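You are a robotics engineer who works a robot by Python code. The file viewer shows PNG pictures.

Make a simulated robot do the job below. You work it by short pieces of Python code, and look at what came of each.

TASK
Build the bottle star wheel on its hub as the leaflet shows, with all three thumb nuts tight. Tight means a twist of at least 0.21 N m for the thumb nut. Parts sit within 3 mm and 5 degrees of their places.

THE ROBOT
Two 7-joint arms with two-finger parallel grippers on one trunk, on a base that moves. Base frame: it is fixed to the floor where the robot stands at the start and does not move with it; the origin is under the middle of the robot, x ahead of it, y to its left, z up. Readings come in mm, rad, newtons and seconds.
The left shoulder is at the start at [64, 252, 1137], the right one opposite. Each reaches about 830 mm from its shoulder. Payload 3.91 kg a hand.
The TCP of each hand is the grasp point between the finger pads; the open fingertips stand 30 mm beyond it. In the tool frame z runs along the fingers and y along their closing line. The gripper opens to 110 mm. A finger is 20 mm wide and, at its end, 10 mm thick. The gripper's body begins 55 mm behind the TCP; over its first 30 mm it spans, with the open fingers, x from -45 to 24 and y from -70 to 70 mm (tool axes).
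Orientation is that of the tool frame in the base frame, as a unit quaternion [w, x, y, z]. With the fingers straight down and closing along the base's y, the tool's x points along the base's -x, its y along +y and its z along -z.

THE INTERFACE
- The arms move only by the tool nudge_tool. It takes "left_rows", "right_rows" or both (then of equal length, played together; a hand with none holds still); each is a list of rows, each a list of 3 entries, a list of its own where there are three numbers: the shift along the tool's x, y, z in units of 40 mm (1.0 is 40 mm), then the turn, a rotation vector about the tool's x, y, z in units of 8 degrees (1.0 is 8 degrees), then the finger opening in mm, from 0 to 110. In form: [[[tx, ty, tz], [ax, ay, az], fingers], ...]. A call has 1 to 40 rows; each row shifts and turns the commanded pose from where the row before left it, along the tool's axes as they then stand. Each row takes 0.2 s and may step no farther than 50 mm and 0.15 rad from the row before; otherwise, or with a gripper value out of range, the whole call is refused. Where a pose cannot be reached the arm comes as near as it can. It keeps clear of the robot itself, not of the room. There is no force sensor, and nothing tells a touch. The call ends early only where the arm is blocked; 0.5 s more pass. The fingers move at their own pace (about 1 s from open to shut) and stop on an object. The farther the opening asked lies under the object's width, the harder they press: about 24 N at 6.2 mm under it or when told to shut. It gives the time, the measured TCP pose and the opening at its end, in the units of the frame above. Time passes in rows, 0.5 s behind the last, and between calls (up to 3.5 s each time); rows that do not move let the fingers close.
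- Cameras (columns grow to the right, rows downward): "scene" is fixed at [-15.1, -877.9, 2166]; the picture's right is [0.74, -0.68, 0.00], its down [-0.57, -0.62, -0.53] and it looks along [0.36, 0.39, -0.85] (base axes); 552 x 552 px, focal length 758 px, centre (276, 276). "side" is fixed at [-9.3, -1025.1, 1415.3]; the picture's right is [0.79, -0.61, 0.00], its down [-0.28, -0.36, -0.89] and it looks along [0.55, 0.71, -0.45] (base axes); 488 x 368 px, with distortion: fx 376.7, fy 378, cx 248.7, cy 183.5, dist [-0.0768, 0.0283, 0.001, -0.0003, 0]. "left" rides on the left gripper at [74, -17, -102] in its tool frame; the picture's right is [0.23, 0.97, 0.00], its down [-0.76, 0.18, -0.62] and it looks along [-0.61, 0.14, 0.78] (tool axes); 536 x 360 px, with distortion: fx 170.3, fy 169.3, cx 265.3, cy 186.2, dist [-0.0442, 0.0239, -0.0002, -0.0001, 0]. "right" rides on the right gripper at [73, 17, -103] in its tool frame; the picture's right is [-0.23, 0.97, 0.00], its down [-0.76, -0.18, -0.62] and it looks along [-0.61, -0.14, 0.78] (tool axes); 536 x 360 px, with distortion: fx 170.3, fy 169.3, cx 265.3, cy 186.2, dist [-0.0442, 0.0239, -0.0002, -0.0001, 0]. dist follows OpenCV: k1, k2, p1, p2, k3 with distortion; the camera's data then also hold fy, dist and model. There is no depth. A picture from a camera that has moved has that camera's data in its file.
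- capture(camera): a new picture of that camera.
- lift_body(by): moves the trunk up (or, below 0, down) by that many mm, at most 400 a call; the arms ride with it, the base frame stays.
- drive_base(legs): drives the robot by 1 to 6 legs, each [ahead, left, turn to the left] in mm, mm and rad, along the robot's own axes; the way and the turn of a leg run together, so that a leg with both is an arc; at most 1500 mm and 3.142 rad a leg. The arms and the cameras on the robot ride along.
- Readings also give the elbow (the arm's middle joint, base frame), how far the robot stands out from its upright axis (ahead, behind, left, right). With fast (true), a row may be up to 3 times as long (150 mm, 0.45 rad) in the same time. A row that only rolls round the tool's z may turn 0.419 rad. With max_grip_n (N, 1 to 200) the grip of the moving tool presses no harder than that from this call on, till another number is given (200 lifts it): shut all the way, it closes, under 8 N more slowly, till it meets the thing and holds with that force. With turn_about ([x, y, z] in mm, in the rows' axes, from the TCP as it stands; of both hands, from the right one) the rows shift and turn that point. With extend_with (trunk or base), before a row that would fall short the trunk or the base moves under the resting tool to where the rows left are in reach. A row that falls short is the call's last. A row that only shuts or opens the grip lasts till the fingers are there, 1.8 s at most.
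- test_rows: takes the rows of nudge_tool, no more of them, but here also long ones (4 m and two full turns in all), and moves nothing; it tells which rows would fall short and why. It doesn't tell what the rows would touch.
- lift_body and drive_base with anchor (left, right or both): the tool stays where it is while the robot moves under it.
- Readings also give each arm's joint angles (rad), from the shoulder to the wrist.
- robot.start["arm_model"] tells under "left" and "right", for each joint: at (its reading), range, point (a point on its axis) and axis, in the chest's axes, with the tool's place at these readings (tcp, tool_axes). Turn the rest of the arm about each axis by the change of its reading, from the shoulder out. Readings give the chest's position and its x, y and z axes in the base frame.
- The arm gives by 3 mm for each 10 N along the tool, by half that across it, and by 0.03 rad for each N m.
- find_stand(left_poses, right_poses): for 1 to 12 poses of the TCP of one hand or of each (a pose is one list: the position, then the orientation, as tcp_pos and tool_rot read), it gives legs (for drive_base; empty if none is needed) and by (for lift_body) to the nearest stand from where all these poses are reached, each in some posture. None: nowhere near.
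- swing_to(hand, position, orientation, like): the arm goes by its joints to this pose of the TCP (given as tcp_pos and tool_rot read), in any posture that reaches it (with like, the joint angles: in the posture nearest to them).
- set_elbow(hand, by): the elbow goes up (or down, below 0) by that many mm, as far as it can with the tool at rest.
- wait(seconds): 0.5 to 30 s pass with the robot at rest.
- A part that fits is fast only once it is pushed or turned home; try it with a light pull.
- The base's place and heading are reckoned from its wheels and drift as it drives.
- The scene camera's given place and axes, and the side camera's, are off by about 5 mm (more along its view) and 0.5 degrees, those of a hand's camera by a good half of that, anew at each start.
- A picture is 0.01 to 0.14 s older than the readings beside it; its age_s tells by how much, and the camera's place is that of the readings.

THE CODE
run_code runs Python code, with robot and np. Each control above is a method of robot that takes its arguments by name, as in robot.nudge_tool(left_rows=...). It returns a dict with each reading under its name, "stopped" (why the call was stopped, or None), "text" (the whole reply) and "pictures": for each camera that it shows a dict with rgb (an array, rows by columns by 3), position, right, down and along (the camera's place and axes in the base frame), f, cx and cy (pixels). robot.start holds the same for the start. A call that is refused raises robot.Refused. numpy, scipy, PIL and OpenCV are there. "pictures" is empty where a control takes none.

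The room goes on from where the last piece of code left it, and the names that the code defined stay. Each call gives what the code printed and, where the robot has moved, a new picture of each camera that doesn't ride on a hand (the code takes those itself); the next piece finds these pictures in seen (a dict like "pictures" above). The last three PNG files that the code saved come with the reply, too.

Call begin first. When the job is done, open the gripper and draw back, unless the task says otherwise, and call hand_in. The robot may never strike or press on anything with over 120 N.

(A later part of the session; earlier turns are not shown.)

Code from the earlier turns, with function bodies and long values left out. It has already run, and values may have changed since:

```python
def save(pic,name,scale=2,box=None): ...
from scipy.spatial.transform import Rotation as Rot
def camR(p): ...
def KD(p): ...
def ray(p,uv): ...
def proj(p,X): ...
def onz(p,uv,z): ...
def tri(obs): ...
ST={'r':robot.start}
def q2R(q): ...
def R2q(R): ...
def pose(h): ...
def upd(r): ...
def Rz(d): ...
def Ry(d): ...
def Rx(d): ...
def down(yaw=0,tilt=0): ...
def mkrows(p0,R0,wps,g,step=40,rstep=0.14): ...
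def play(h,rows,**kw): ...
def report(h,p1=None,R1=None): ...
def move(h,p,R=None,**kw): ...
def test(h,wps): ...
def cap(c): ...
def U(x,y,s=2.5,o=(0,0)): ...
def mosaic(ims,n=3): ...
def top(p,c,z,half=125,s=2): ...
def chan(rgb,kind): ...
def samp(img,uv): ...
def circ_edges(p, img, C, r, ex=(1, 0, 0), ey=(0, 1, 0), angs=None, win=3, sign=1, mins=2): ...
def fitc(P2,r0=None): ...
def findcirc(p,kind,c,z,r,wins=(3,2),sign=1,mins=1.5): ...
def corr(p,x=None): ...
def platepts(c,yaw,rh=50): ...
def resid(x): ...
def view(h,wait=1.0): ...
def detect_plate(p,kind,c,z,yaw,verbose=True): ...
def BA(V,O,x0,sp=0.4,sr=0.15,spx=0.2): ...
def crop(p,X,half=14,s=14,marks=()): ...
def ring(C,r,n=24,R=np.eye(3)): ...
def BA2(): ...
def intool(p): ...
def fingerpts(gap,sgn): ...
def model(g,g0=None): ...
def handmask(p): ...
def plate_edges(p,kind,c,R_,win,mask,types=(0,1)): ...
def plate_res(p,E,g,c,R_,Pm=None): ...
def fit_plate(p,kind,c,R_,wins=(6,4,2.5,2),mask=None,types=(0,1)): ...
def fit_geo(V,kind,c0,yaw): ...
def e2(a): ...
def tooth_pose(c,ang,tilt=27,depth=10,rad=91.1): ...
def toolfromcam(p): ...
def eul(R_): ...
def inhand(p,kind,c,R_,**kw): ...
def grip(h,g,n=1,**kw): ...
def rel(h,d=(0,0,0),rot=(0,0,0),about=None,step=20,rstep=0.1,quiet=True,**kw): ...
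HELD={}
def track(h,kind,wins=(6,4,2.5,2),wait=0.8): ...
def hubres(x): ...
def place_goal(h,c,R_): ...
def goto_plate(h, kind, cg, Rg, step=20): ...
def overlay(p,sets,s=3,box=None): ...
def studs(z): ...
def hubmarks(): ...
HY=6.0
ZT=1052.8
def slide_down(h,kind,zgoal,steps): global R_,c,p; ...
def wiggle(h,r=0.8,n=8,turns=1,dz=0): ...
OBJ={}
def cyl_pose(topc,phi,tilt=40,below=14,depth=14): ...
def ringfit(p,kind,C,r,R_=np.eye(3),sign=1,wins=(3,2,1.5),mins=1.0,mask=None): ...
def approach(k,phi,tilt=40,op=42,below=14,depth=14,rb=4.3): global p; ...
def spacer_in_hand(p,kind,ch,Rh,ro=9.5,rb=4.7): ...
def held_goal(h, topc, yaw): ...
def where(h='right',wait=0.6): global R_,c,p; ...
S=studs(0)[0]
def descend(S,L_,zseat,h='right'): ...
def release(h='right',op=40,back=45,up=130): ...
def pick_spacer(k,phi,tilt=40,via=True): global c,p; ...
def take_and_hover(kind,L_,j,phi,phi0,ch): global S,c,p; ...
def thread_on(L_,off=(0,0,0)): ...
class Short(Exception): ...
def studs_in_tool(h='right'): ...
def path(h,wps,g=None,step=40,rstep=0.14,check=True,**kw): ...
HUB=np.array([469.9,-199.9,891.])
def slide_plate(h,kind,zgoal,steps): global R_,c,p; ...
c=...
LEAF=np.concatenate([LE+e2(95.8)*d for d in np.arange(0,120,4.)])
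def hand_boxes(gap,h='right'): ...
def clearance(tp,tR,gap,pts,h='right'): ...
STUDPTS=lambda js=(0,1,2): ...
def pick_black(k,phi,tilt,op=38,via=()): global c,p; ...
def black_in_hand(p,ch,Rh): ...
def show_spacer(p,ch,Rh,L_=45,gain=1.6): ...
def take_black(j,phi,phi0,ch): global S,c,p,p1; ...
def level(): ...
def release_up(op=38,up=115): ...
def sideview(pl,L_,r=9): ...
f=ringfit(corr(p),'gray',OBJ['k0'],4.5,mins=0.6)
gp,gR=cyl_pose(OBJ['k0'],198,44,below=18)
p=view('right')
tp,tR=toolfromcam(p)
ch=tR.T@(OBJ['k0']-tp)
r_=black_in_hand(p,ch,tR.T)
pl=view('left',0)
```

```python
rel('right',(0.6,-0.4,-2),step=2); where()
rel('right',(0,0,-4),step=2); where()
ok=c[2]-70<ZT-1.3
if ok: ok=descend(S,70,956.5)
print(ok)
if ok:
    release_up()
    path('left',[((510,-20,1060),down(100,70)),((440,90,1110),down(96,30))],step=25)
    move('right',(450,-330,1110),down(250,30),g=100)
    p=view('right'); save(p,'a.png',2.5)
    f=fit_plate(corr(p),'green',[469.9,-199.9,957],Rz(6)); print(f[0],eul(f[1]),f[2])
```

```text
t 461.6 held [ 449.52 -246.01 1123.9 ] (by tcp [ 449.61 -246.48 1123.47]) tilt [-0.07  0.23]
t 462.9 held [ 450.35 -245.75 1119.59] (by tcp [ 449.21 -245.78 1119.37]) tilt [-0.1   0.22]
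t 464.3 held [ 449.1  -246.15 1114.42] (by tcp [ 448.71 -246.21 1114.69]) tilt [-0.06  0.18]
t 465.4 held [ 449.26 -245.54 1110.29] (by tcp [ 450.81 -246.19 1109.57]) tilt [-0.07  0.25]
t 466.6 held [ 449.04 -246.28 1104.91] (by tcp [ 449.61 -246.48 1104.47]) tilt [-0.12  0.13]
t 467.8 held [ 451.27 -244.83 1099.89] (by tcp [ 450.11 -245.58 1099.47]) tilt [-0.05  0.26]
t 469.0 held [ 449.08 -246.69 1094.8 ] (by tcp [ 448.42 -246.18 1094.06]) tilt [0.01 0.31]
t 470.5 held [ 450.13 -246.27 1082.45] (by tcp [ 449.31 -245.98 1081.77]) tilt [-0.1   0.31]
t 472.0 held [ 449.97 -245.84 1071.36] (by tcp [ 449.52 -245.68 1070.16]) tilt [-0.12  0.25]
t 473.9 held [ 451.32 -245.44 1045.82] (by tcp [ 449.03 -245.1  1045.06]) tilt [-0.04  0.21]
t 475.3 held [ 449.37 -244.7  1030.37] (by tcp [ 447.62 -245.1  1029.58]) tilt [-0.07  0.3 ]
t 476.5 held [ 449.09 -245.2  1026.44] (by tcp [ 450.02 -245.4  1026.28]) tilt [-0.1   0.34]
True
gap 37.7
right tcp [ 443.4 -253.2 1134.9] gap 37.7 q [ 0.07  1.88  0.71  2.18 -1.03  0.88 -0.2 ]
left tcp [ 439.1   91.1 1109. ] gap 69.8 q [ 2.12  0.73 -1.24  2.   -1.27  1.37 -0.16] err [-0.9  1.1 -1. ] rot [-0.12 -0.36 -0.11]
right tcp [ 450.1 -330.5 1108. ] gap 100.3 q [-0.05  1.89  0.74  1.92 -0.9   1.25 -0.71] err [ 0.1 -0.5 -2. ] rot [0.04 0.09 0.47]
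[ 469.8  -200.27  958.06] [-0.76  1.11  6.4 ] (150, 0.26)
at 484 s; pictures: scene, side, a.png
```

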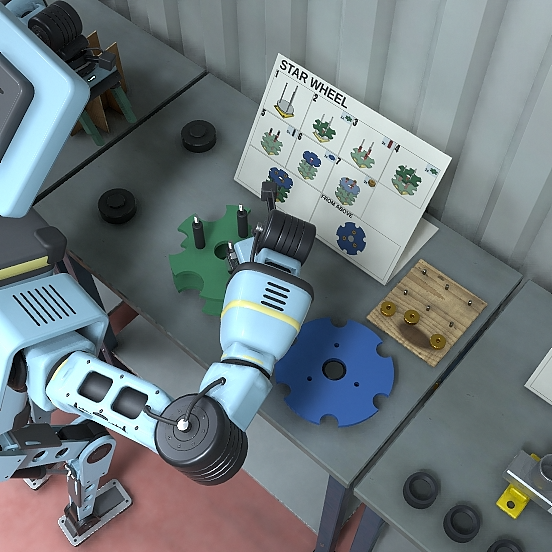

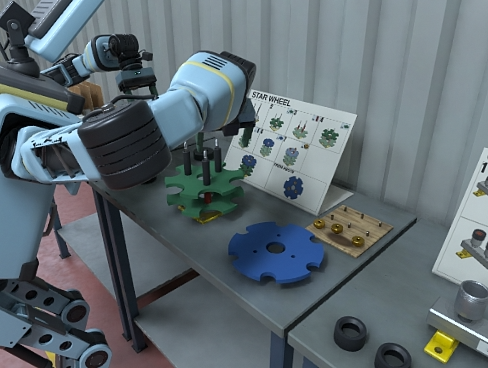

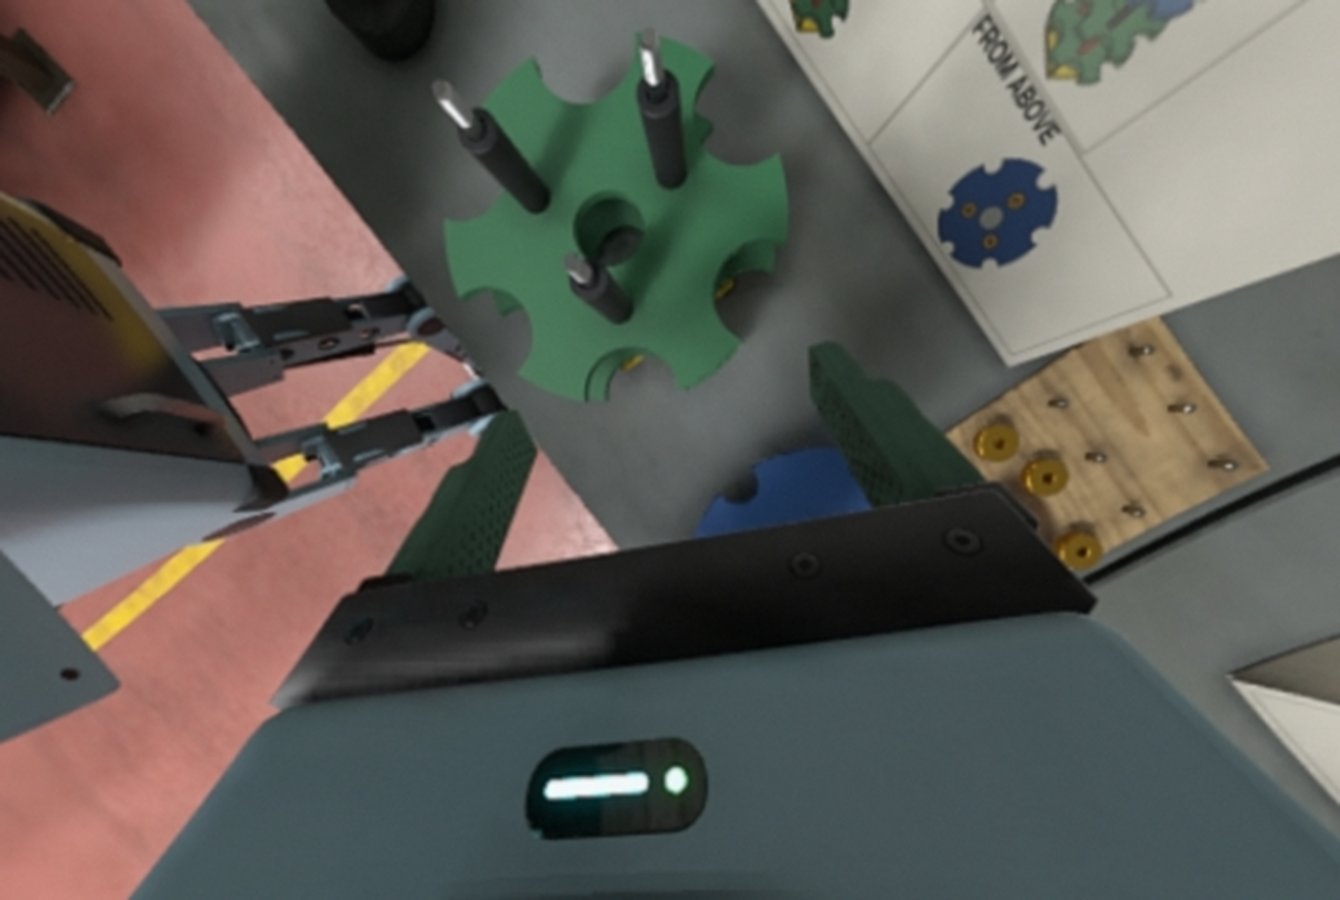

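```python
BL_=np.array([472.7,-501.1,889.]); YB=40.06
gp,gR=tooth_pose(BL_,YB+210,tilt=6,depth=14); hp,hR=tooth_pose([HUB[0],HUB[1],1036.5],HY+210,tilt=6,depth=14)
path('right',[((440,-520,1100),down(250,15)),(gp+[0,0,50],gR)],g=91)
test('right',[(gp,gR),(gp+[0,0,195],gR),(hp+[0,0,48],hR),(hp,hR)])
p=view('right'); c,R_,q=fit_plate(corr(p),'blue',BL_,Rz(YB)); print(c,eul(R_),q)
gp,gR=tooth_pose(c,eul(R_)[2]+210,tilt=6,depth=14); tp,tR=toolfromcam(p)
NOMB=(gR.T@(c-gp),gR.T@R_); print('nominal',NOMB[0],eul(NOMB[1]))
rel('right',gp+[0,0,24]-tp,np.degrees(Rot.from_matrix(gR@tR.T).as_rotvec()),step=12)
HELD['right']=(NOMB[0]+gR.T@[0,0,-24],NOMB[1]); p,c,R_=track('right','blue')
save(p,'a.png',2.5)
```

```text
right tcp [ 442.2 -587.4  947.6] gap 91.4 q [-0.17  1.75  0.49  1.47 -1.31  1.39 -1.25] err [ 1.07  0.71 -0.32] rot [ 0.11 -0.36 -0.05]
every row is in reach
[ 471.12 -499.26  888.43] [ 0.15 -0.33 40.21] (142, 0.15)
nominal [91.12  0.   18.55] [177.14  -4.87  30.12]
t 489.2 hand [88.69  0.27 42.62] [176.85  -4.18  30.04] (128, 0.25) | world [ 473.8  -500.89  888.42] [ 0.1  -0.72 40.24] gap 91.4
at 489 s; pictures: scene, side, a.png
```

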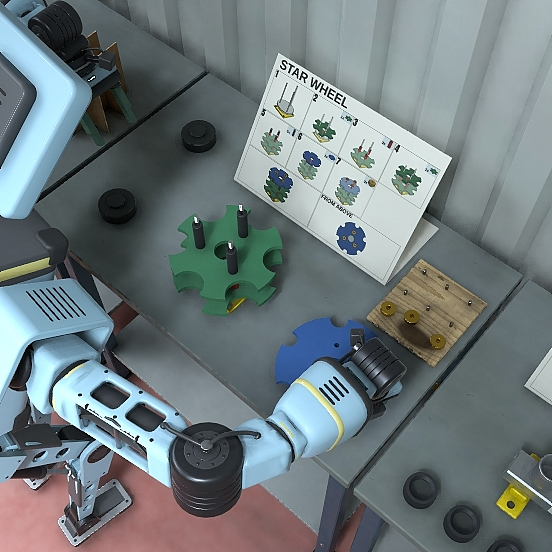

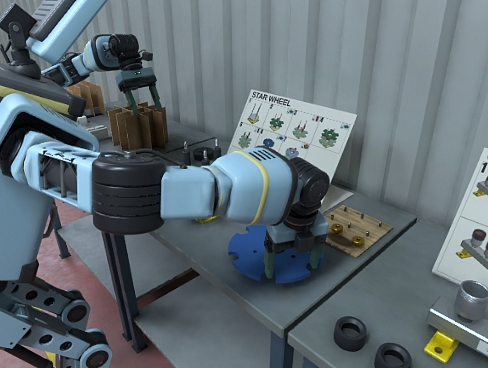

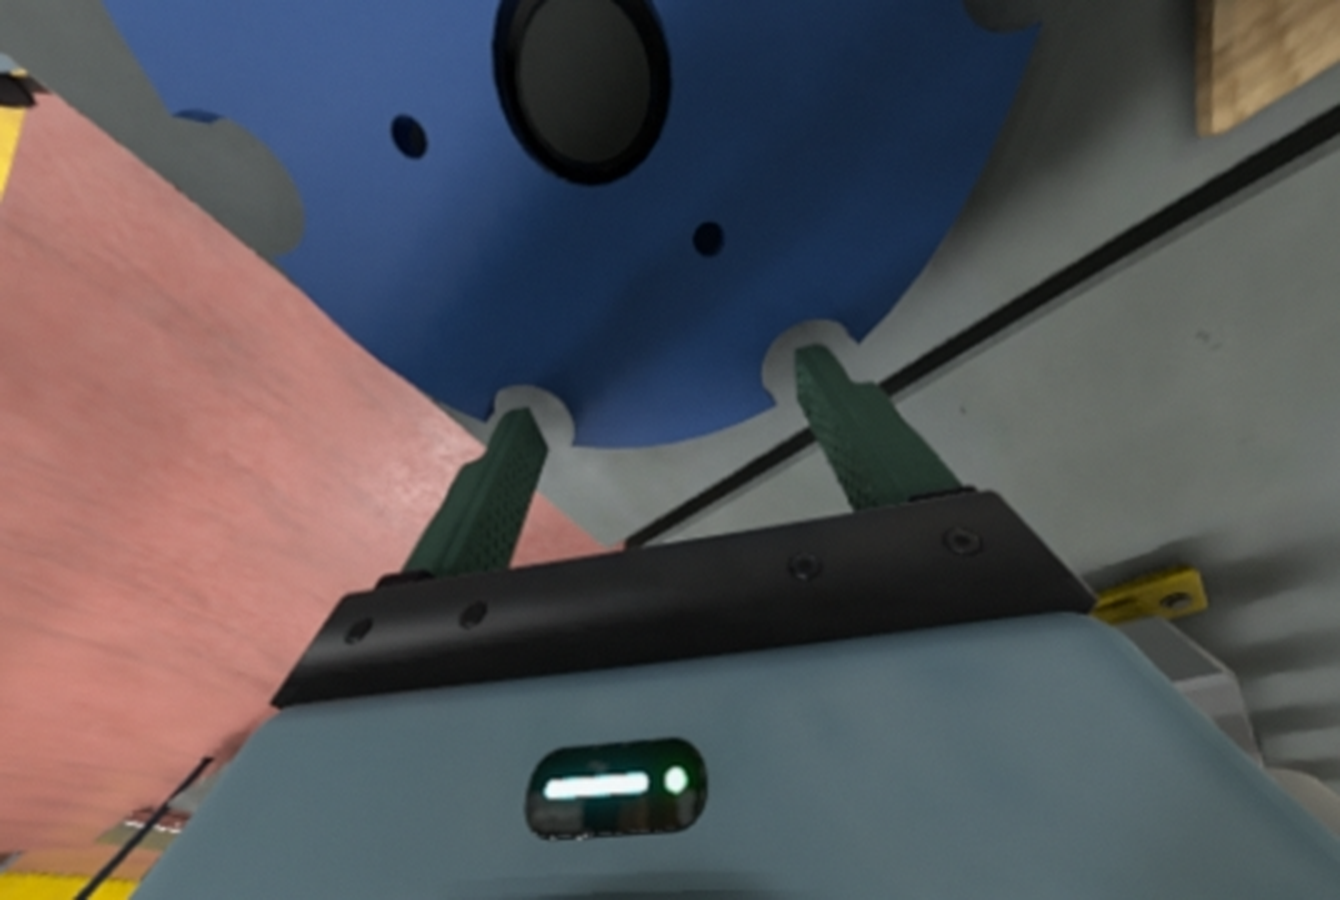

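```python
def tooth_in_tool():
    ch,Rh=HELD['right']; return ch+Rh@(91.1*e2(210)-[0,0,5])
rel('right',(0,0,-24),step=6); HELD['right']=NOMB; p,c,R_=track('right','blue'); T=tooth_in_tool(); print(T)
if np.hypot(T[0],T[1])>0.45:
    tR=pose('right')[1]; rel('right',tR@[T[0],T[1],0]); p,c,R_=track('right','blue'); print(tooth_in_tool())
grip('right',82); grip('right',0); p,c,R_=track('right','blue'); print(tooth_in_tool())
rel('right',(0,0,4),step=2); p,c,R_=track('right','blue'); print(tooth_in_tool())
p,c,R_=track('right','blue',wait=3); print(tooth_in_tool())
save(p,'a.png',2)
```

```text
t 491.0 hand [91.07  0.36 18.29] [176.89  -4.16  30.19] (106, 0.23) | world [ 472.64 -500.47  888.91] [ 0.23 -0.78 39.98] gap 91.4
[-0.11  0.25 15.09]
gap 82.5
gap 79.2
t 493.4 hand [91.06  0.11 18.2 ] [176.92  -4.16  30.14] (107, 0.26) | world [ 472.64 -500.34  889.  ] [ 0.24 -0.77 39.97] gap 78.9
[-0.12  0.08 15.01]
t 494.9 hand [90.96  0.04 18.91] [176.7   -4.48  30.08] (107, 0.25) | world [ 471.44 -500.55  891.65] [-0.2  -0.05 40.14] gap 78.9
[-0.2   0.12 15.11]
t 497.9 hand [90.94  0.   19.12] [176.61  -4.62  30.09] (109, 0.23) | world [ 471.4  -500.51  891.34] [-0.29  0.09 40.14] gap 78.9
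[-0.2   0.08 15.05]
at 498 s; pictures: scene, side, a.png
```

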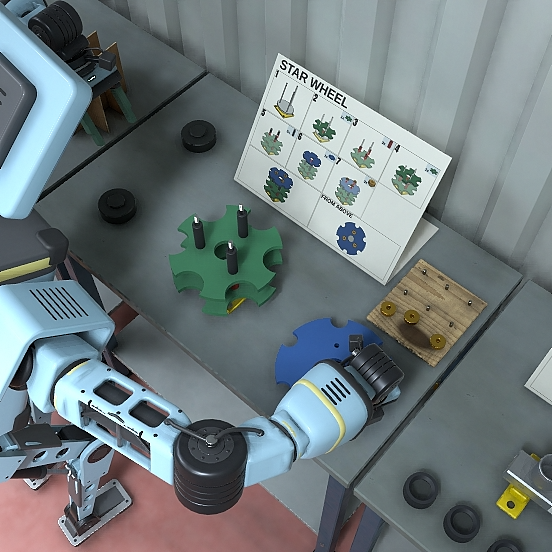

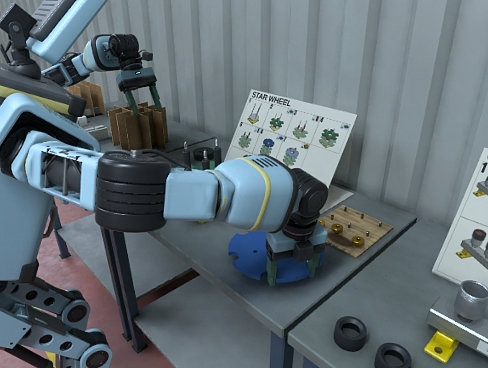

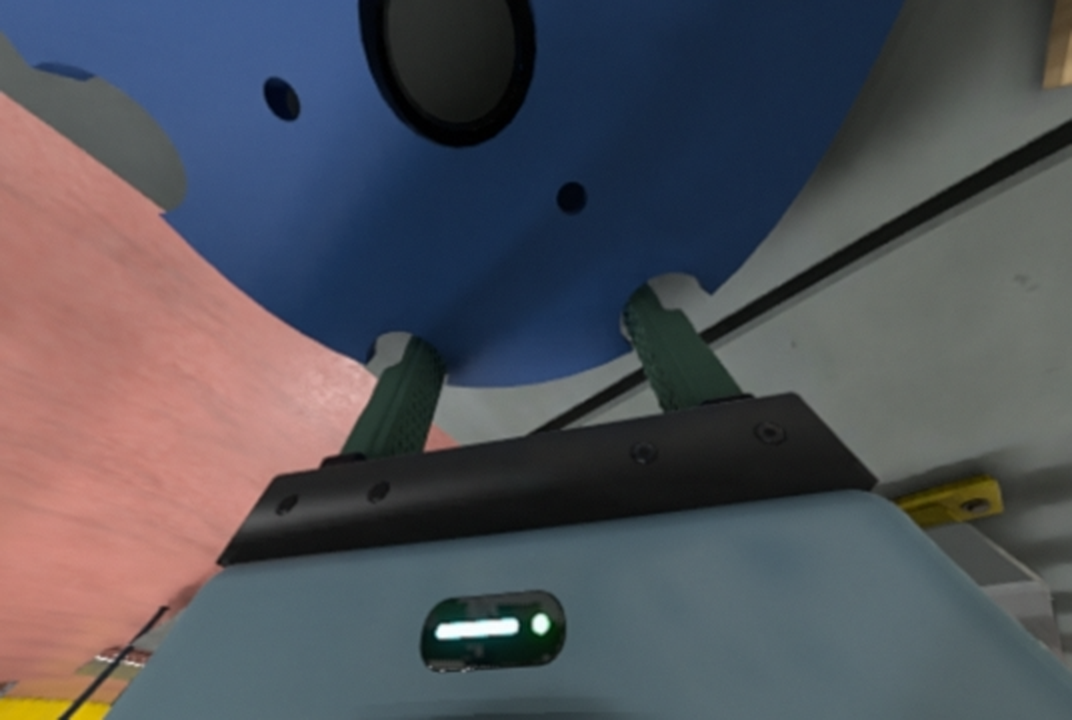

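```python
rel('right',(0,0,3),step=2)
for i in range(3): p,c,R_=track('right','blue',wait=4,wins=(3,2))
```

```text
t 502.6 hand [90.94  0.01 19.22] [176.61  -4.65  30.14] (108, 0.29) | world [ 470.9  -501.84  893.44] [-0.25  0.17 40.06] gap 78.9
t 506.6 hand [90.87  0.03 19.21] [176.66  -4.61  29.95] (108, 0.26) | world [ 470.9  -501.91  893.45] [-0.22  0.13 40.25] gap 78.9
t 510.6 hand [90.95  0.03 19.2 ] [176.58  -4.64  30.1 ] (108, 0.29) | world [ 470.93 -501.84  893.45] [-0.29  0.17 40.1 ] gap 78.9
at 511 s; pictures: scene, side
```

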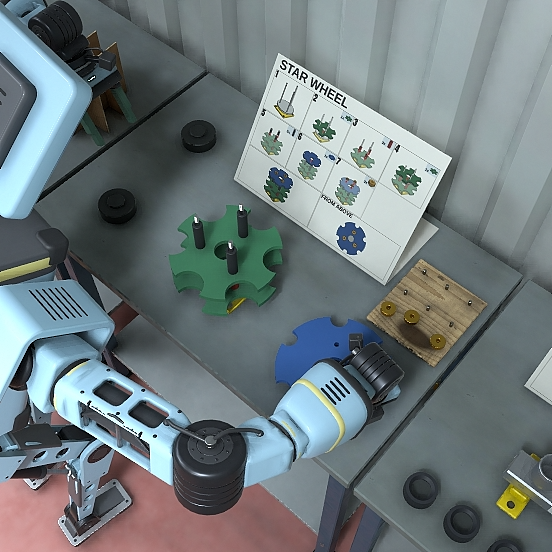

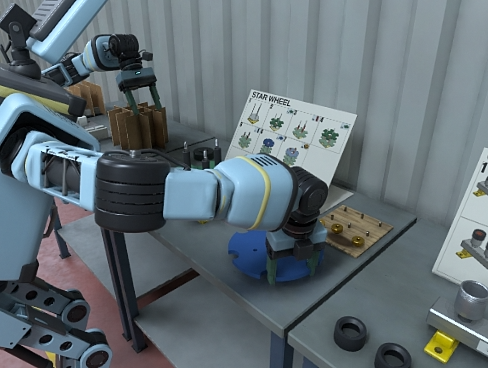

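```python
rel('right',(0,0,14),step=4); rel('right',(0,0,180),step=12); p,c,R_=track('right','blue')
assert c[2]>1080 and abs(eul(R_)[:2]).max()<2.5
goto_plate('right','blue',[HUB[0],HUB[1]-120,ZT+32],Rz(HY),step=12); p,c,R_=track('right','blue')
assert c[2]>1078 and abs(eul(R_)[:2]).max()<2.5
goto_plate('right','blue',[HUB[0],HUB[1],ZT+26],Rz(HY),step=12); p,c,R_=track('right','blue')
goto_plate('right','blue',[HUB[0],HUB[1],ZT+16],Rz(HY),step=5); p,c,R_=track('right','blue')
save(overlay(corr(p),hubmarks()[:3]+[(ring(x,9,16),(255,255,0)) for x in studs(1026.5)]+[(ring([469.8,-199.9,957],110,120),(0,255,255))],4,(60,0,420,220)),'a.png',1)
```

```text
t 516.4 hand [90.53 -0.11 19.34] [176.74  -4.33  30.3 ] (105, 0.39) | world [ 471.59 -501.36 1090.01] [-0.25 -0.82 39.99] gap 78.9
t 521.3 hand [91.03  0.52 19.04] [177.3   -4.81  29.84] (104, 0.4) | world [ 470.12 -319.2  1085.17] [0.74 0.74 6.54] gap 78.9
t 524.7 hand [90.8   0.34 19.08] [177.19  -4.89  30.11] (107, 0.41) | world [ 470.89 -200.3  1078.25] [0.02 0.27 5.67] gap 78.9
t 526.2 hand [90.83  0.34 19.1 ] [177.19  -4.88  30.11] (107, 0.34) | world [ 471.64 -201.22 1069.47] [-0.33 -0.12  5.77] gap 78.9
at 526 s; pictures: scene, side, a.png
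```

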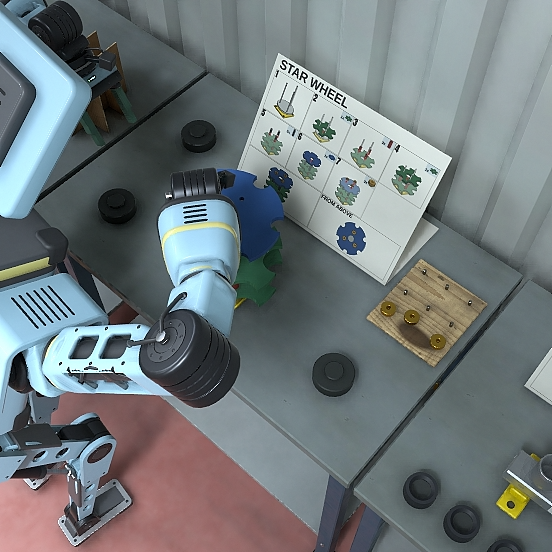

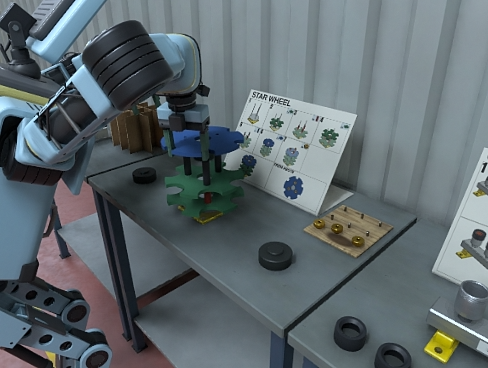

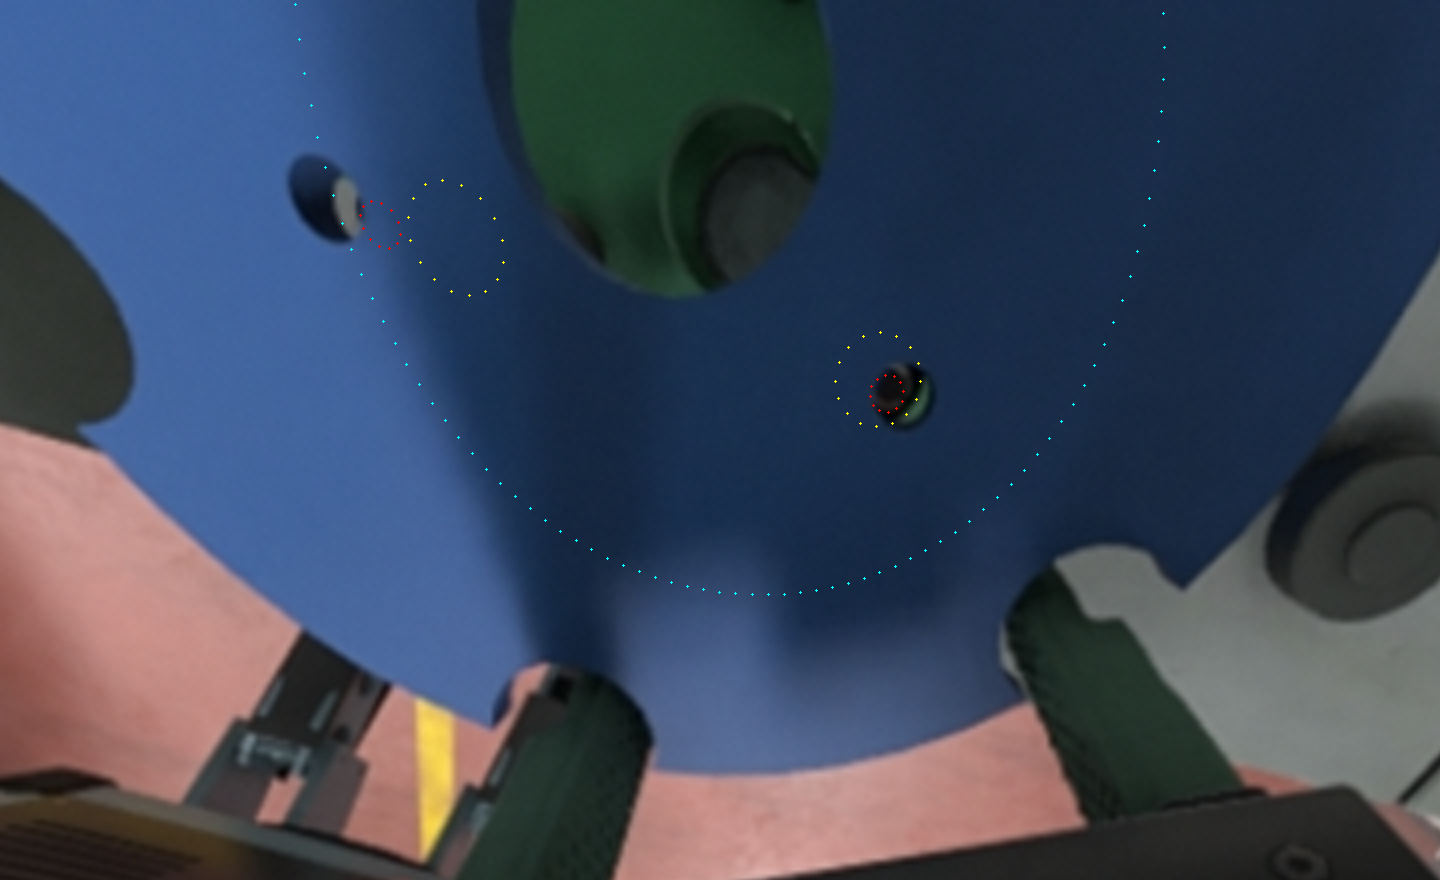

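```python
def holes_img(p,h='right',js=(1,2)):
    ch,Rh=HELD[h]; q=intool(p); q['rgb']=np.clip(q['rgb']*2.0,0,255).astype(np.uint8); ims=[]
    dz=c[2]-ZT
    for j in js:
        X=ch+Rh@(50*e2(120*j)); ims.append(crop(q,X,half=16,s=12,marks=[(ring(X,4.5,R=Rh),(255,255,0)),(ring(X-dz*Rh[:,2],2.8,R=Rh),(255,0,0))]))
    return np.vstack(ims)
rel('right',(-0.7,1.4,-2.5),(0.2,0,0.2),about=c,step=2); p,c,R_=track('right','blue',wins=(3,2)); i1=holes_img(p)
rel('right',(0,0,-2.5),step=2); p,c,R_=track('right','blue',wins=(3,2)); i2=holes_img(p)
save(np.hstack([i1,i2]),'a.png',1)
```

```text
t 527.6 hand [90.92  0.12 19.12] [177.02  -4.85  29.99] (106, 0.39) | world [ 469.49 -197.72 1067.82] [ 0.05 -0.4   6.42] gap 78.9
t 529.2 hand [90.9   0.24 19.27] [177.01  -4.97  30.14] (107, 0.33) | world [ 469.41 -198.79 1064.53] [-0.03 -0.29  6.23] gap 78.9
at 529 s; pictures: scene, side, a.png
```

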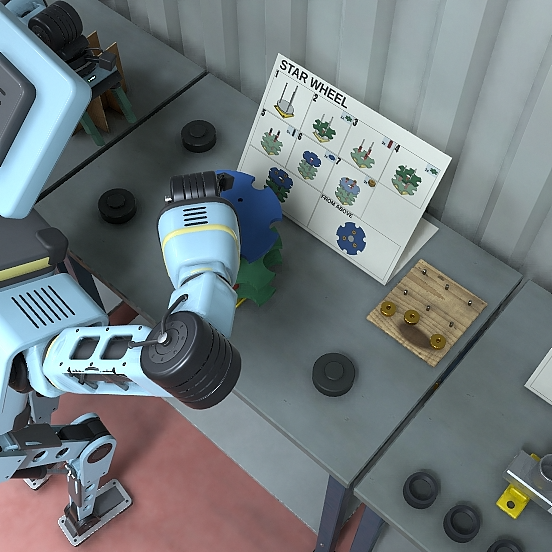

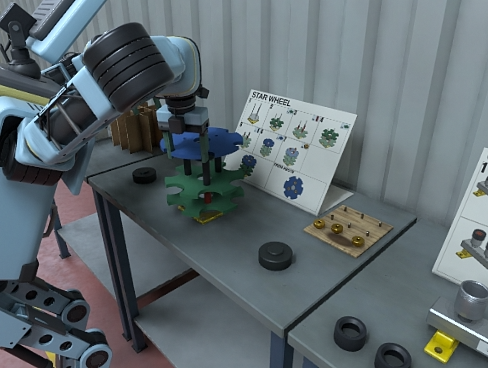

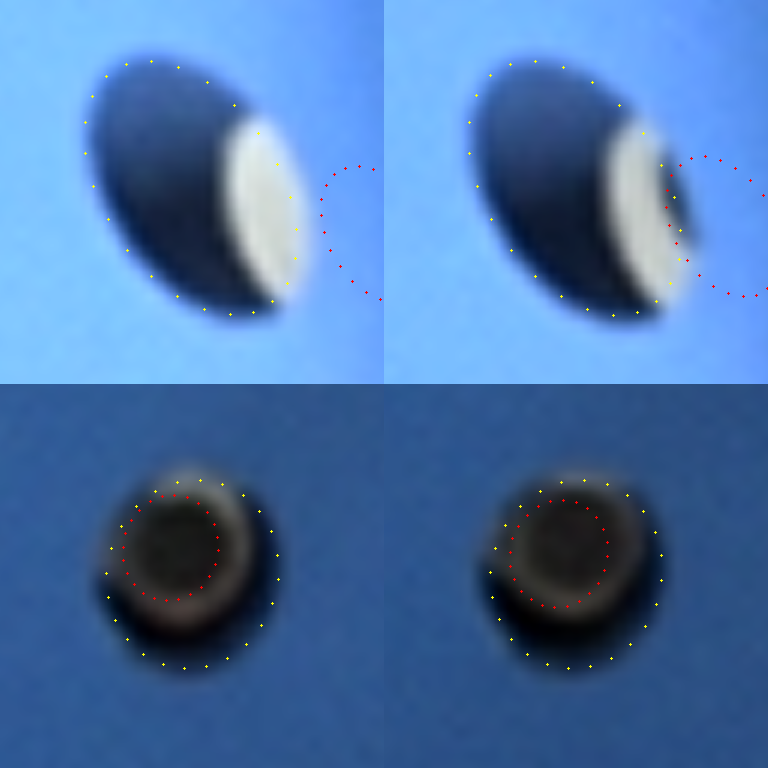

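```python
rel('right',(0.6,-0.1,-2),step=2); p,c,R_=track('right','blue',wins=(3,2)); i1=holes_img(p)
ok=slide_plate('right','blue',1038,[3.5,4,5,5,4,3,3]); print(ok)
save(np.hstack([i1,holes_img(p)]),'a.png',1); save(p,'b.png',2)
```

```text
t 530.8 hand [90.85  0.21 19.23] [177.06  -4.96  30.08] (107, 0.38) | world [ 470.43 -199.03 1063.24] [ 0.01 -0.24  6.27] gap 78.9
t 532.1 hand [90.78  0.22 19.16] [177.11  -4.84  30.09] (107, 0.32) | world [ 470.61 -198.91 1058.62] [ 0.04 -0.46  6.23] gap 78.9
t 533.4 hand [90.97  0.32 19.21] [177.11  -5.07  29.91] (107, 0.38) | world [ 469.41 -198.29 1055.07] [ 0.17 -0.25  6.42] gap 78.9
t 534.5 hand [90.74 -0.01 18.98] [177.03  -4.64  30.32] (106, 0.36) | world [ 468.54 -199.92 1050.23] [-0.09 -0.57  6.05] gap 78.9
t 535.9 hand [90.62 -0.02 19.14] [177.01  -4.65  30.39] (105, 0.46) | world [ 469.88 -199.75 1044.48] [-0.1  -0.61  5.94] gap 78.9
t 537.0 hand [91.08  0.56 19.62] [176.95  -5.34  30.34] (98, 0.59) | world [ 469.95 -199.9  1040.35] [-0.14  0.13  6.01] gap 78.9
t 538.1 hand [90.58 -0.   19.27] [176.93  -4.67  30.5 ] (103, 0.41) | world [ 470.02 -199.68 1036.53] [-0.15 -0.49  5.8 ] gap 78.9
True
at 538 s; pictures: scene, side, a.png, b.png
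```

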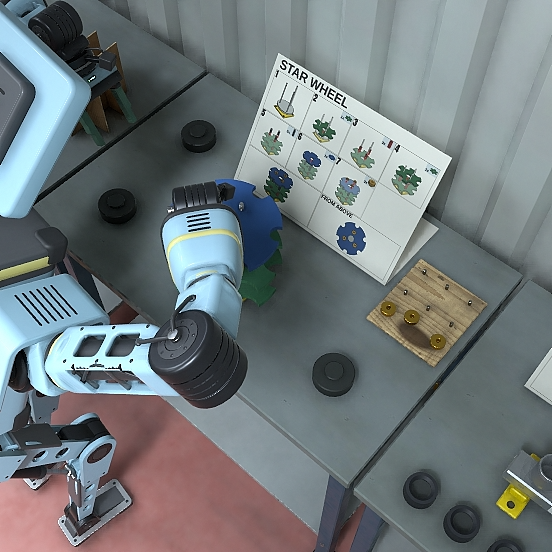

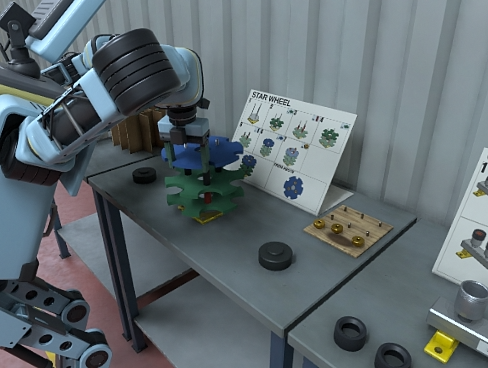

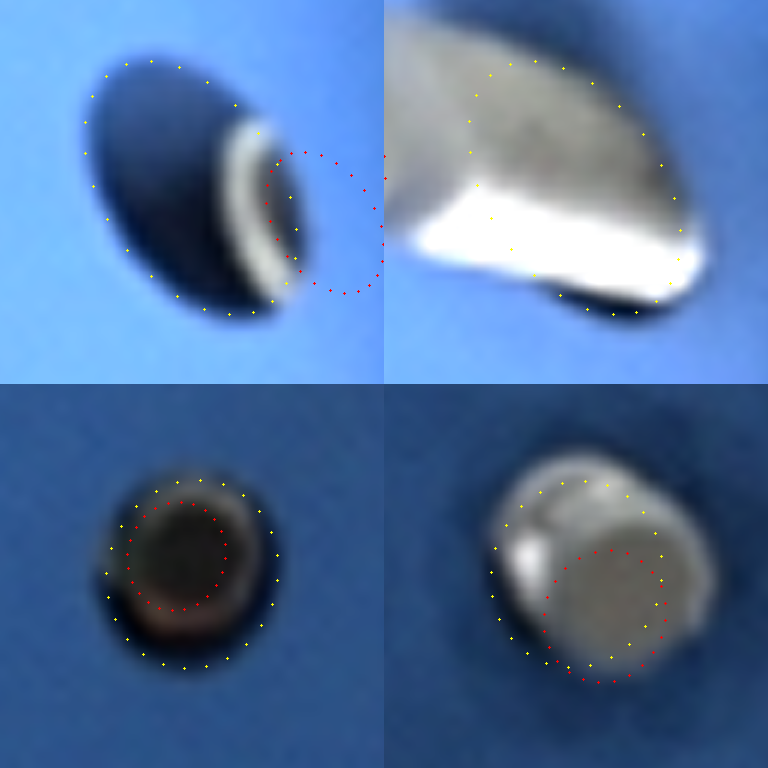

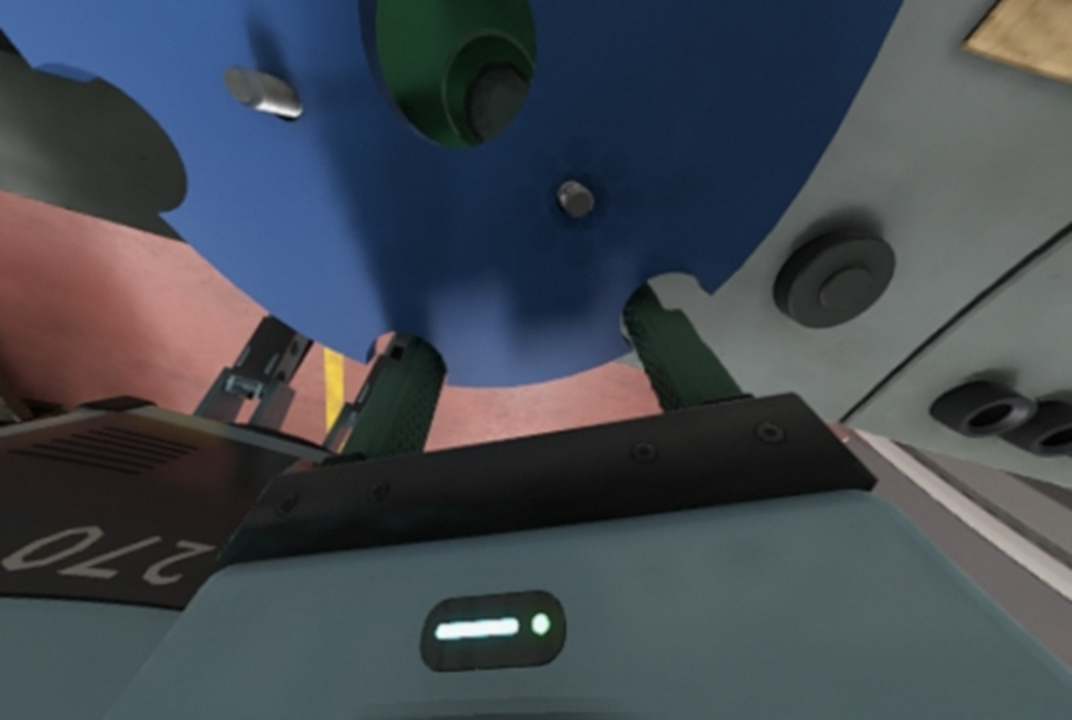

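```python
rel('right',(0,0,-2),step=2); p,c,R_=track('right','blue',wins=(3,2))
grip('right',91); p,c,R_=track('right','blue',wins=(3,2))
rel('right',(0,0,55),step=10); p=view('right'); f=fit_plate(corr(p),'blue',c,R_); print(f[0],eul(f[1]),f[2])
move('right',(440,-300,1110),down(245,25)); p=view('right'); f=fit_plate(corr(p),'blue',c,R_); print(f[0],eul(f[1]),f[2])
save(p,'a.png',2)
```

```text
t 539.4 hand [90.58 -0.06 19.16] [176.95  -4.58  30.49] (103, 0.42) | world [ 468.79 -199.58 1036.31] [ 0.13 -0.7   5.74] gap 78.9
gap 90.9
t 540.9 hand [90.07  0.12 17.97] [177.93  -4.22  30.08] (103, 0.43) | world [ 469.33 -199.38 1037.27] [ 0.72 -0.76  6.24] gap 90.9
[ 468.44 -198.34 1035.97] [ 1.04 -1.06  6.3 ] (137, 0.34)
right tcp [ 438.6 -302.8 1110.2] gap 90.9 q [-0.05  1.94  0.81  2.02 -0.99  1.25 -0.46] err [-1.4 -2.8  0.2] rot [ 0.07 -0.49  0.3 ]
[ 468.44 -199.32 1036.74] [ 1.04 -0.15  6.32] (166, 0.37)
at 546 s; pictures: scene, side, a.png
```

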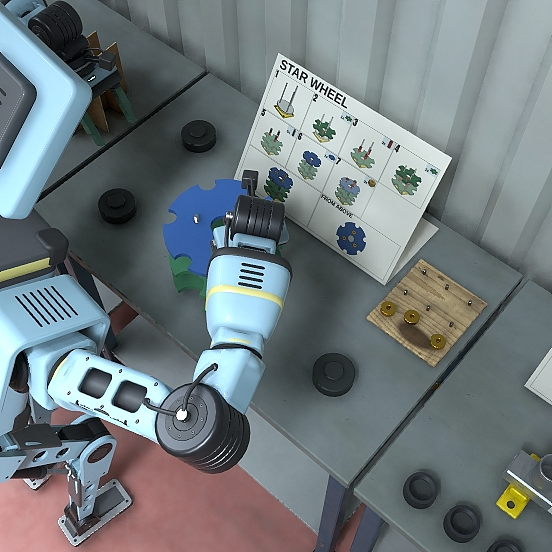

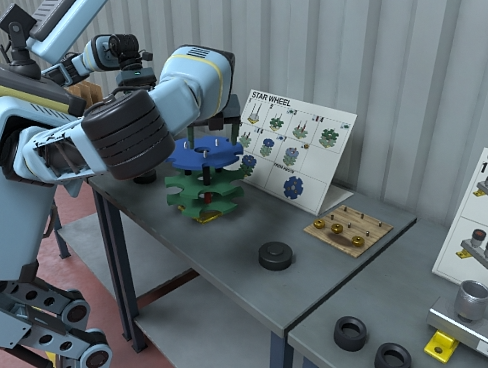

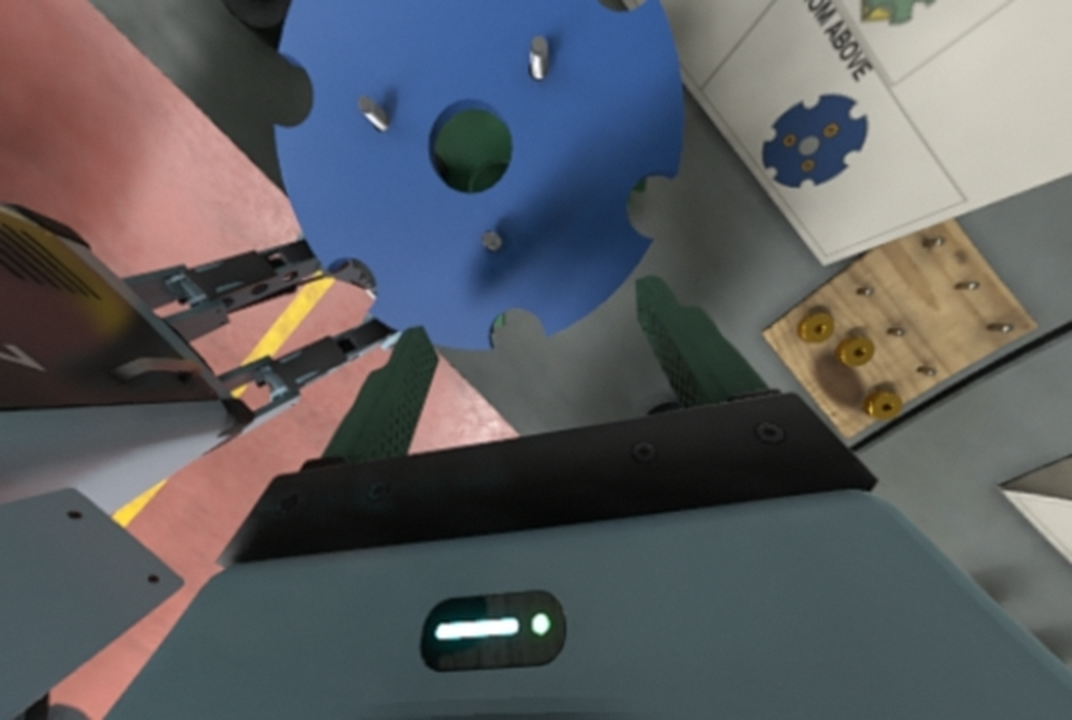

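```python
move('right',(500,-430,1120),down(220,25))
path('left',[((440,60,1060),down(100,60)),((440,-10,990),down(110,80))],g=100,step=25)
pl=view('left')
def stackmarks():
    m=[]
    for z,col in [(1036.5,(255,255,0)),(1026.5,(255,255,0)),(956.5,(255,0,0)),(901,(255,0,0))]: m.append((ring([469.9,-199.9,z],109.7,120),col))
    return m+[(ring(X,3,12),(255,0,0)) for X in studs(ZT)]
save(overlay(corr(pl),stackmarks(),5,(130,0,430,220)),'a.png',1)
f=fit_plate(corr(pl),'blue',[469.9,-199.9,1036.5],Rz(6),types=(0,),wins=(3,2)); print(f[0],eul(f[1]),f[2])
```

```text
right tcp [ 501.  -430.3 1119.2] gap 90.9 q [-0.06  1.89  0.76  1.7  -1.12  1.32 -0.34] err [ 1.  -0.3 -0.8] rot [ 0.19  0.01 -0.31]
left tcp [439.2 -10.5 991.2] gap 99.6 q [ 1.36  0.72 -1.18  2.2  -2.31  0.4   0.28] err [-0.8 -0.5  1.2] rot [-0.13  0.19  0.02]
[ 468.67 -197.23 1036.57] [-0.14 -0.11  5.98] (63, 0.12)
at 550 s; pictures: scene, side, a.png
```

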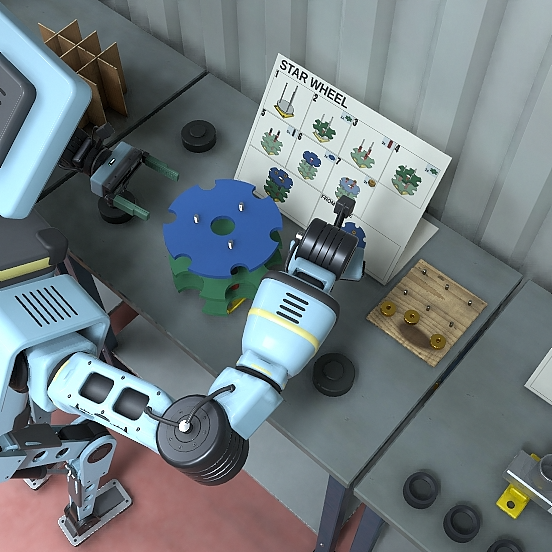

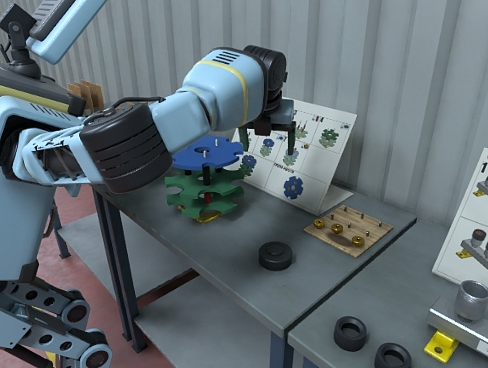

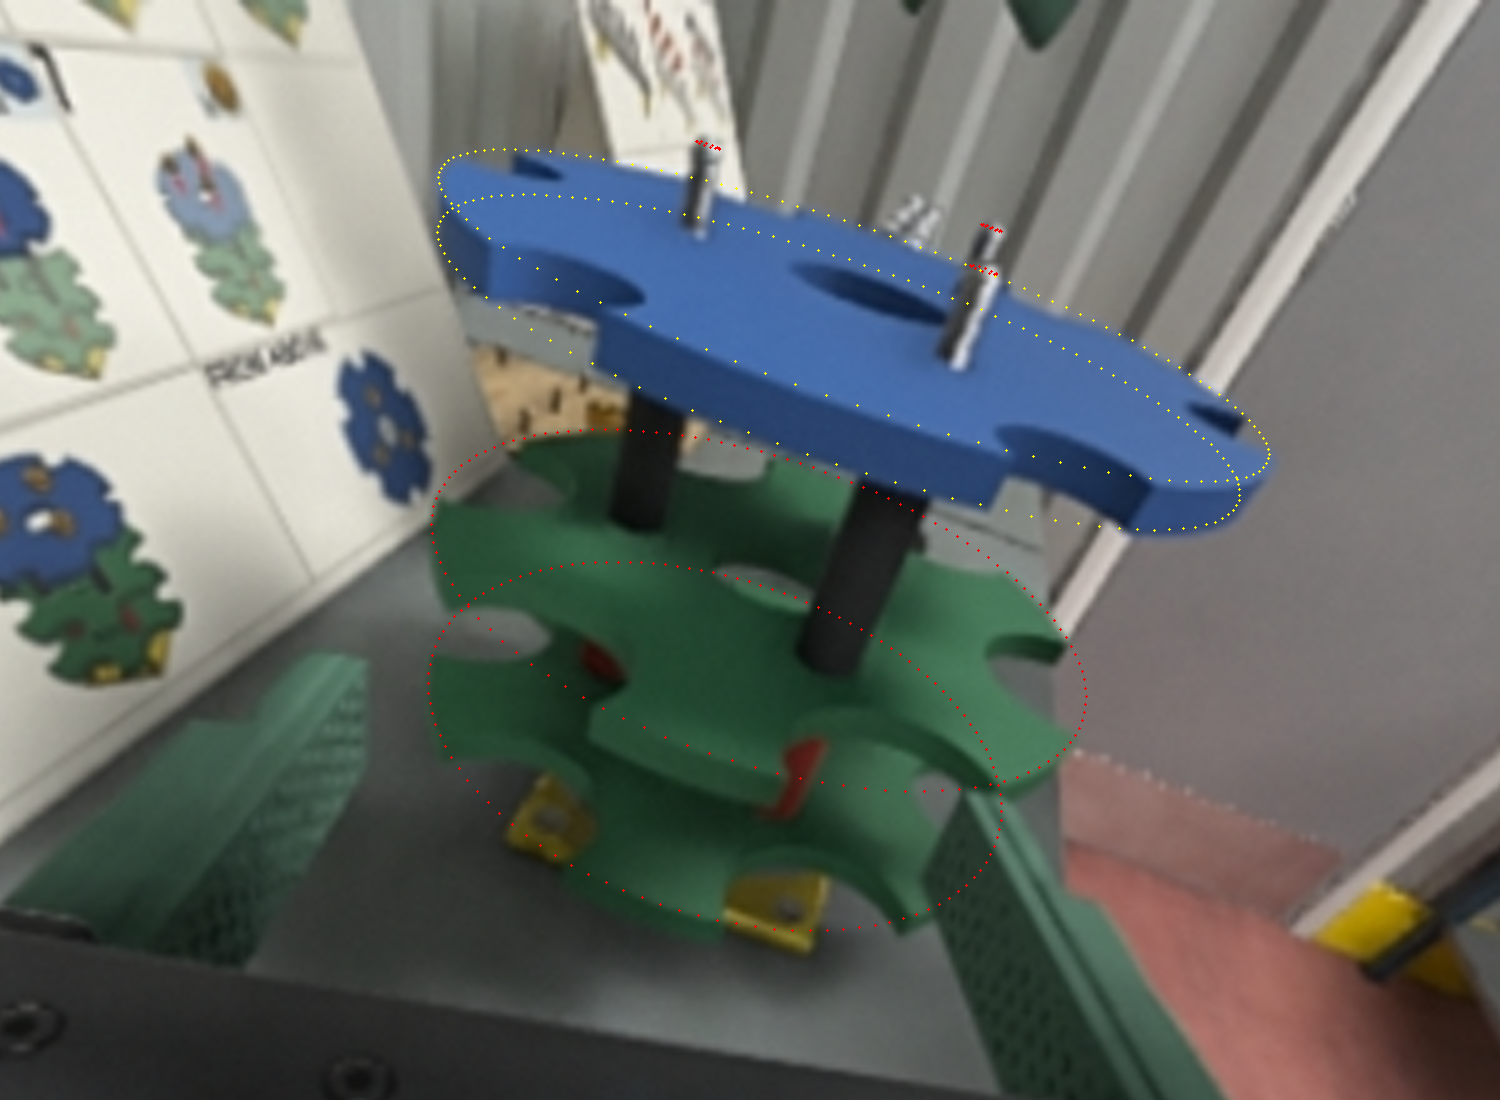

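```python
for k in ('n0','n1','n2'):
    print(k,OBJ[k],end=' '); test('right',[(np.r_[OBJ[k][:2],960],down(200,0)),(np.r_[OBJ[k][:2],893],down(200,0))])
ps=[[*map(float,OBJ[k][:2]),z,*R2q(down(200,0))] for k in ('n0','n1','n2') for z in (890.,960.)]+[[*map(float,X[:2]),1075.,*R2q(down(200,0))] for X in studs(0)]
print(robot.find_stand(right_poses=ps)['text'])
print(ST['r']['text'])
```

```text
n0 [ 648.59 -478.11  880.  ] every row is in reach
n1 [ 667.87 -520.17  880.  ] right hand would fall short: row 1, 2 (row 1: joint 2 at its end (1 is at the shoulder); short by 22.0 mm and 0.052 rad; the last pose is in reach with the trunk moved by -150.0 mm; with extend_with the robot looks for a place from which the rows are in reach)
n2 [ 665.14 -588.01  880.  ] right hand would fall short: row 1, 2 (row 1: joint 2 at its end (1 is at the shoulder); short by 50.0 mm and 0.087 rad; no clear posture reaches the last pose from here; it does with the base 71.0 mm ahead and -71.0 to the left; with extend_with the robot looks for a place from which the rows are in reach)
legs: [[150.0, -150.0, 0.0]]
by: 0.0
time: 550.1
left_tcp_pos: [439.5, -10.4, 990.9]
left_tool_rot: [0.369, 0.629, -0.439, 0.525]
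left_finger_gap: 99.6
left_joint angles: [1.36, 0.717, -1.18, 2.203, -2.309, 0.403, 0.279]
left_elbow: [276.5, 454.4, 971.9]
right_tcp_pos: [501.3, -428.6, 1121.3]
right_tool_rot: [-0.075, 0.918, 0.331, 0.204]
right_finger_gap: 90.9
right_joint angles: [-0.049, 1.89, 0.761, 1.7, -1.119, 1.328, -0.344]
right_elbow: [146.8, -557.9, 1232.7]
trunk travel left (down, up): [-397.0, 117.0]
robot x, y, heading: [-3.2, 5.5, 0.008]
stands out: [552.0, 292.0, 523.0, 632.0]
chest position: [45.0, 3.2, 1142.7]
chest axes: [[0.8909, 0.0044, -0.4541], [-0.0049, 1.0, 0.0], [0.4541, 0.0022, 0.891]]
at 550 s; pictures: scene, side
```

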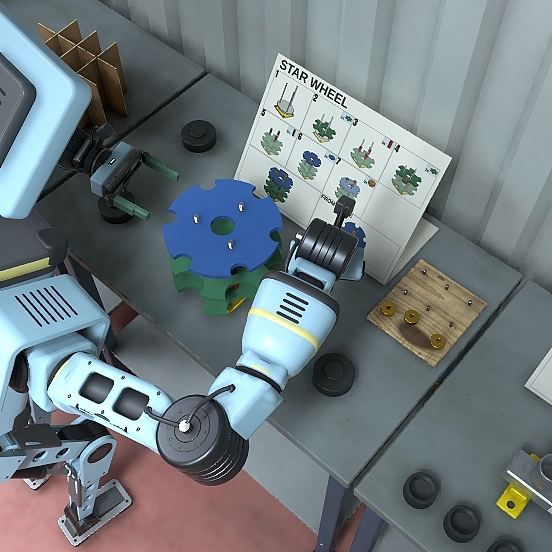

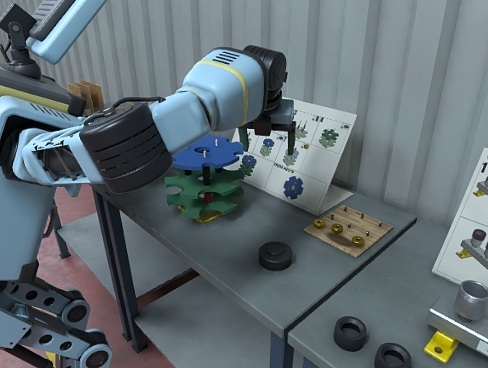

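```python
D1=cap('side'); S1=cap('scene')
def ony(p,uv,y):
    d=ray(p,uv); o=np.array(p['position']); return o+d*(y-o[1])/d[1]
print('knee near',[ony(D1,(113,357),y) for y in (-90,-130)],'knee far',[ony(D1,(87,312),y) for y in (90,130)])
print('toe',onz(S1,(134,497),15),onz(S1,(116,479),15))
print('table leg', ony(D1,(140,352),150),'shelf corner',tri([(S1,(322,550)),(D1,(262,367))]))
save(D1,'a.png',4,(0,170,330,368))
for dx,dy in [(60,-110),(80,-80),(100,-60)]:
    print(dx,dy); sh=np.array([dx,dy,0])
    for k in ('n1','n2'):
        print('  ',k,end=' '); test('right',[(np.r_[OBJ[k][:2],990]-sh,down(200,0)),(np.r_[OBJ[k][:2],888]-sh,down(200,0))])
    for X in studs(1075):
        print('   stud',end=' '); test('right',[(X-sh+[0,0,50],down(200,0)),(X-sh,down(200,0))])
```

```text
knee near [array([143.11, -90.  , 349.2 ]), array([ 136.59, -130.  ,  394.8 ])] knee far [array([126.18,  90.  , 416.69]), array([131.04, 130.  , 380.86])]
toe [ 108.8 -149.8   15. ] [102.01 -73.33  15.  ]
table leg [295.26 150.    23.3 ] shelf corner (array([ 236.03, -727.38,  899.99]), [array([ 5.3, -1. ]), array([-5.6,  0.6])])
60 -110
   n1 every row is in reach
   n2 every row is in reach
   stud right hand would fall short: row 2, 3 (row 2: joint 2 at its end (1 is at the shoulder); short by 38.0 mm and 0.052 rad; another posture of the arm reaches the last pose; with extend_with the robot looks for a place from which the rows are in reach)
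   stud right hand would fall short: row 2, 3 (row 2: joint 2 at its end (1 is at the shoulder); short by 51.0 mm and 0.07 rad; another posture of the arm reaches the last pose; with extend_with the robot looks for a place from which the rows are in reach)
   stud every row is in reach
80 -80
   n1 every row is in reach
   n2 every row is in reach
   stud right hand would fall short: row 2 (row 2: joint 2 at its end (1 is at the shoulder); short by 5.0 mm and 0.0 rad; another posture of the arm reaches the last pose; with extend_with the robot looks for a place from which the rows are in reach)
   stud right hand would fall short: row 2, 3 (row 2: joint 2 at its end (1 is at the shoulder); short by 20.0 mm and 0.035 rad; another posture of the arm reaches the last pose; with extend_with the robot looks for a place from which the rows are in reach)
   stud every row is in reach
100 -60
   n1 every row is in reach
   n2 every row is in reach
   stud every row is in reach
   stud every row is in reach
   stud every row is in reach
at 550 s; pictures: scene, side, a.png
```

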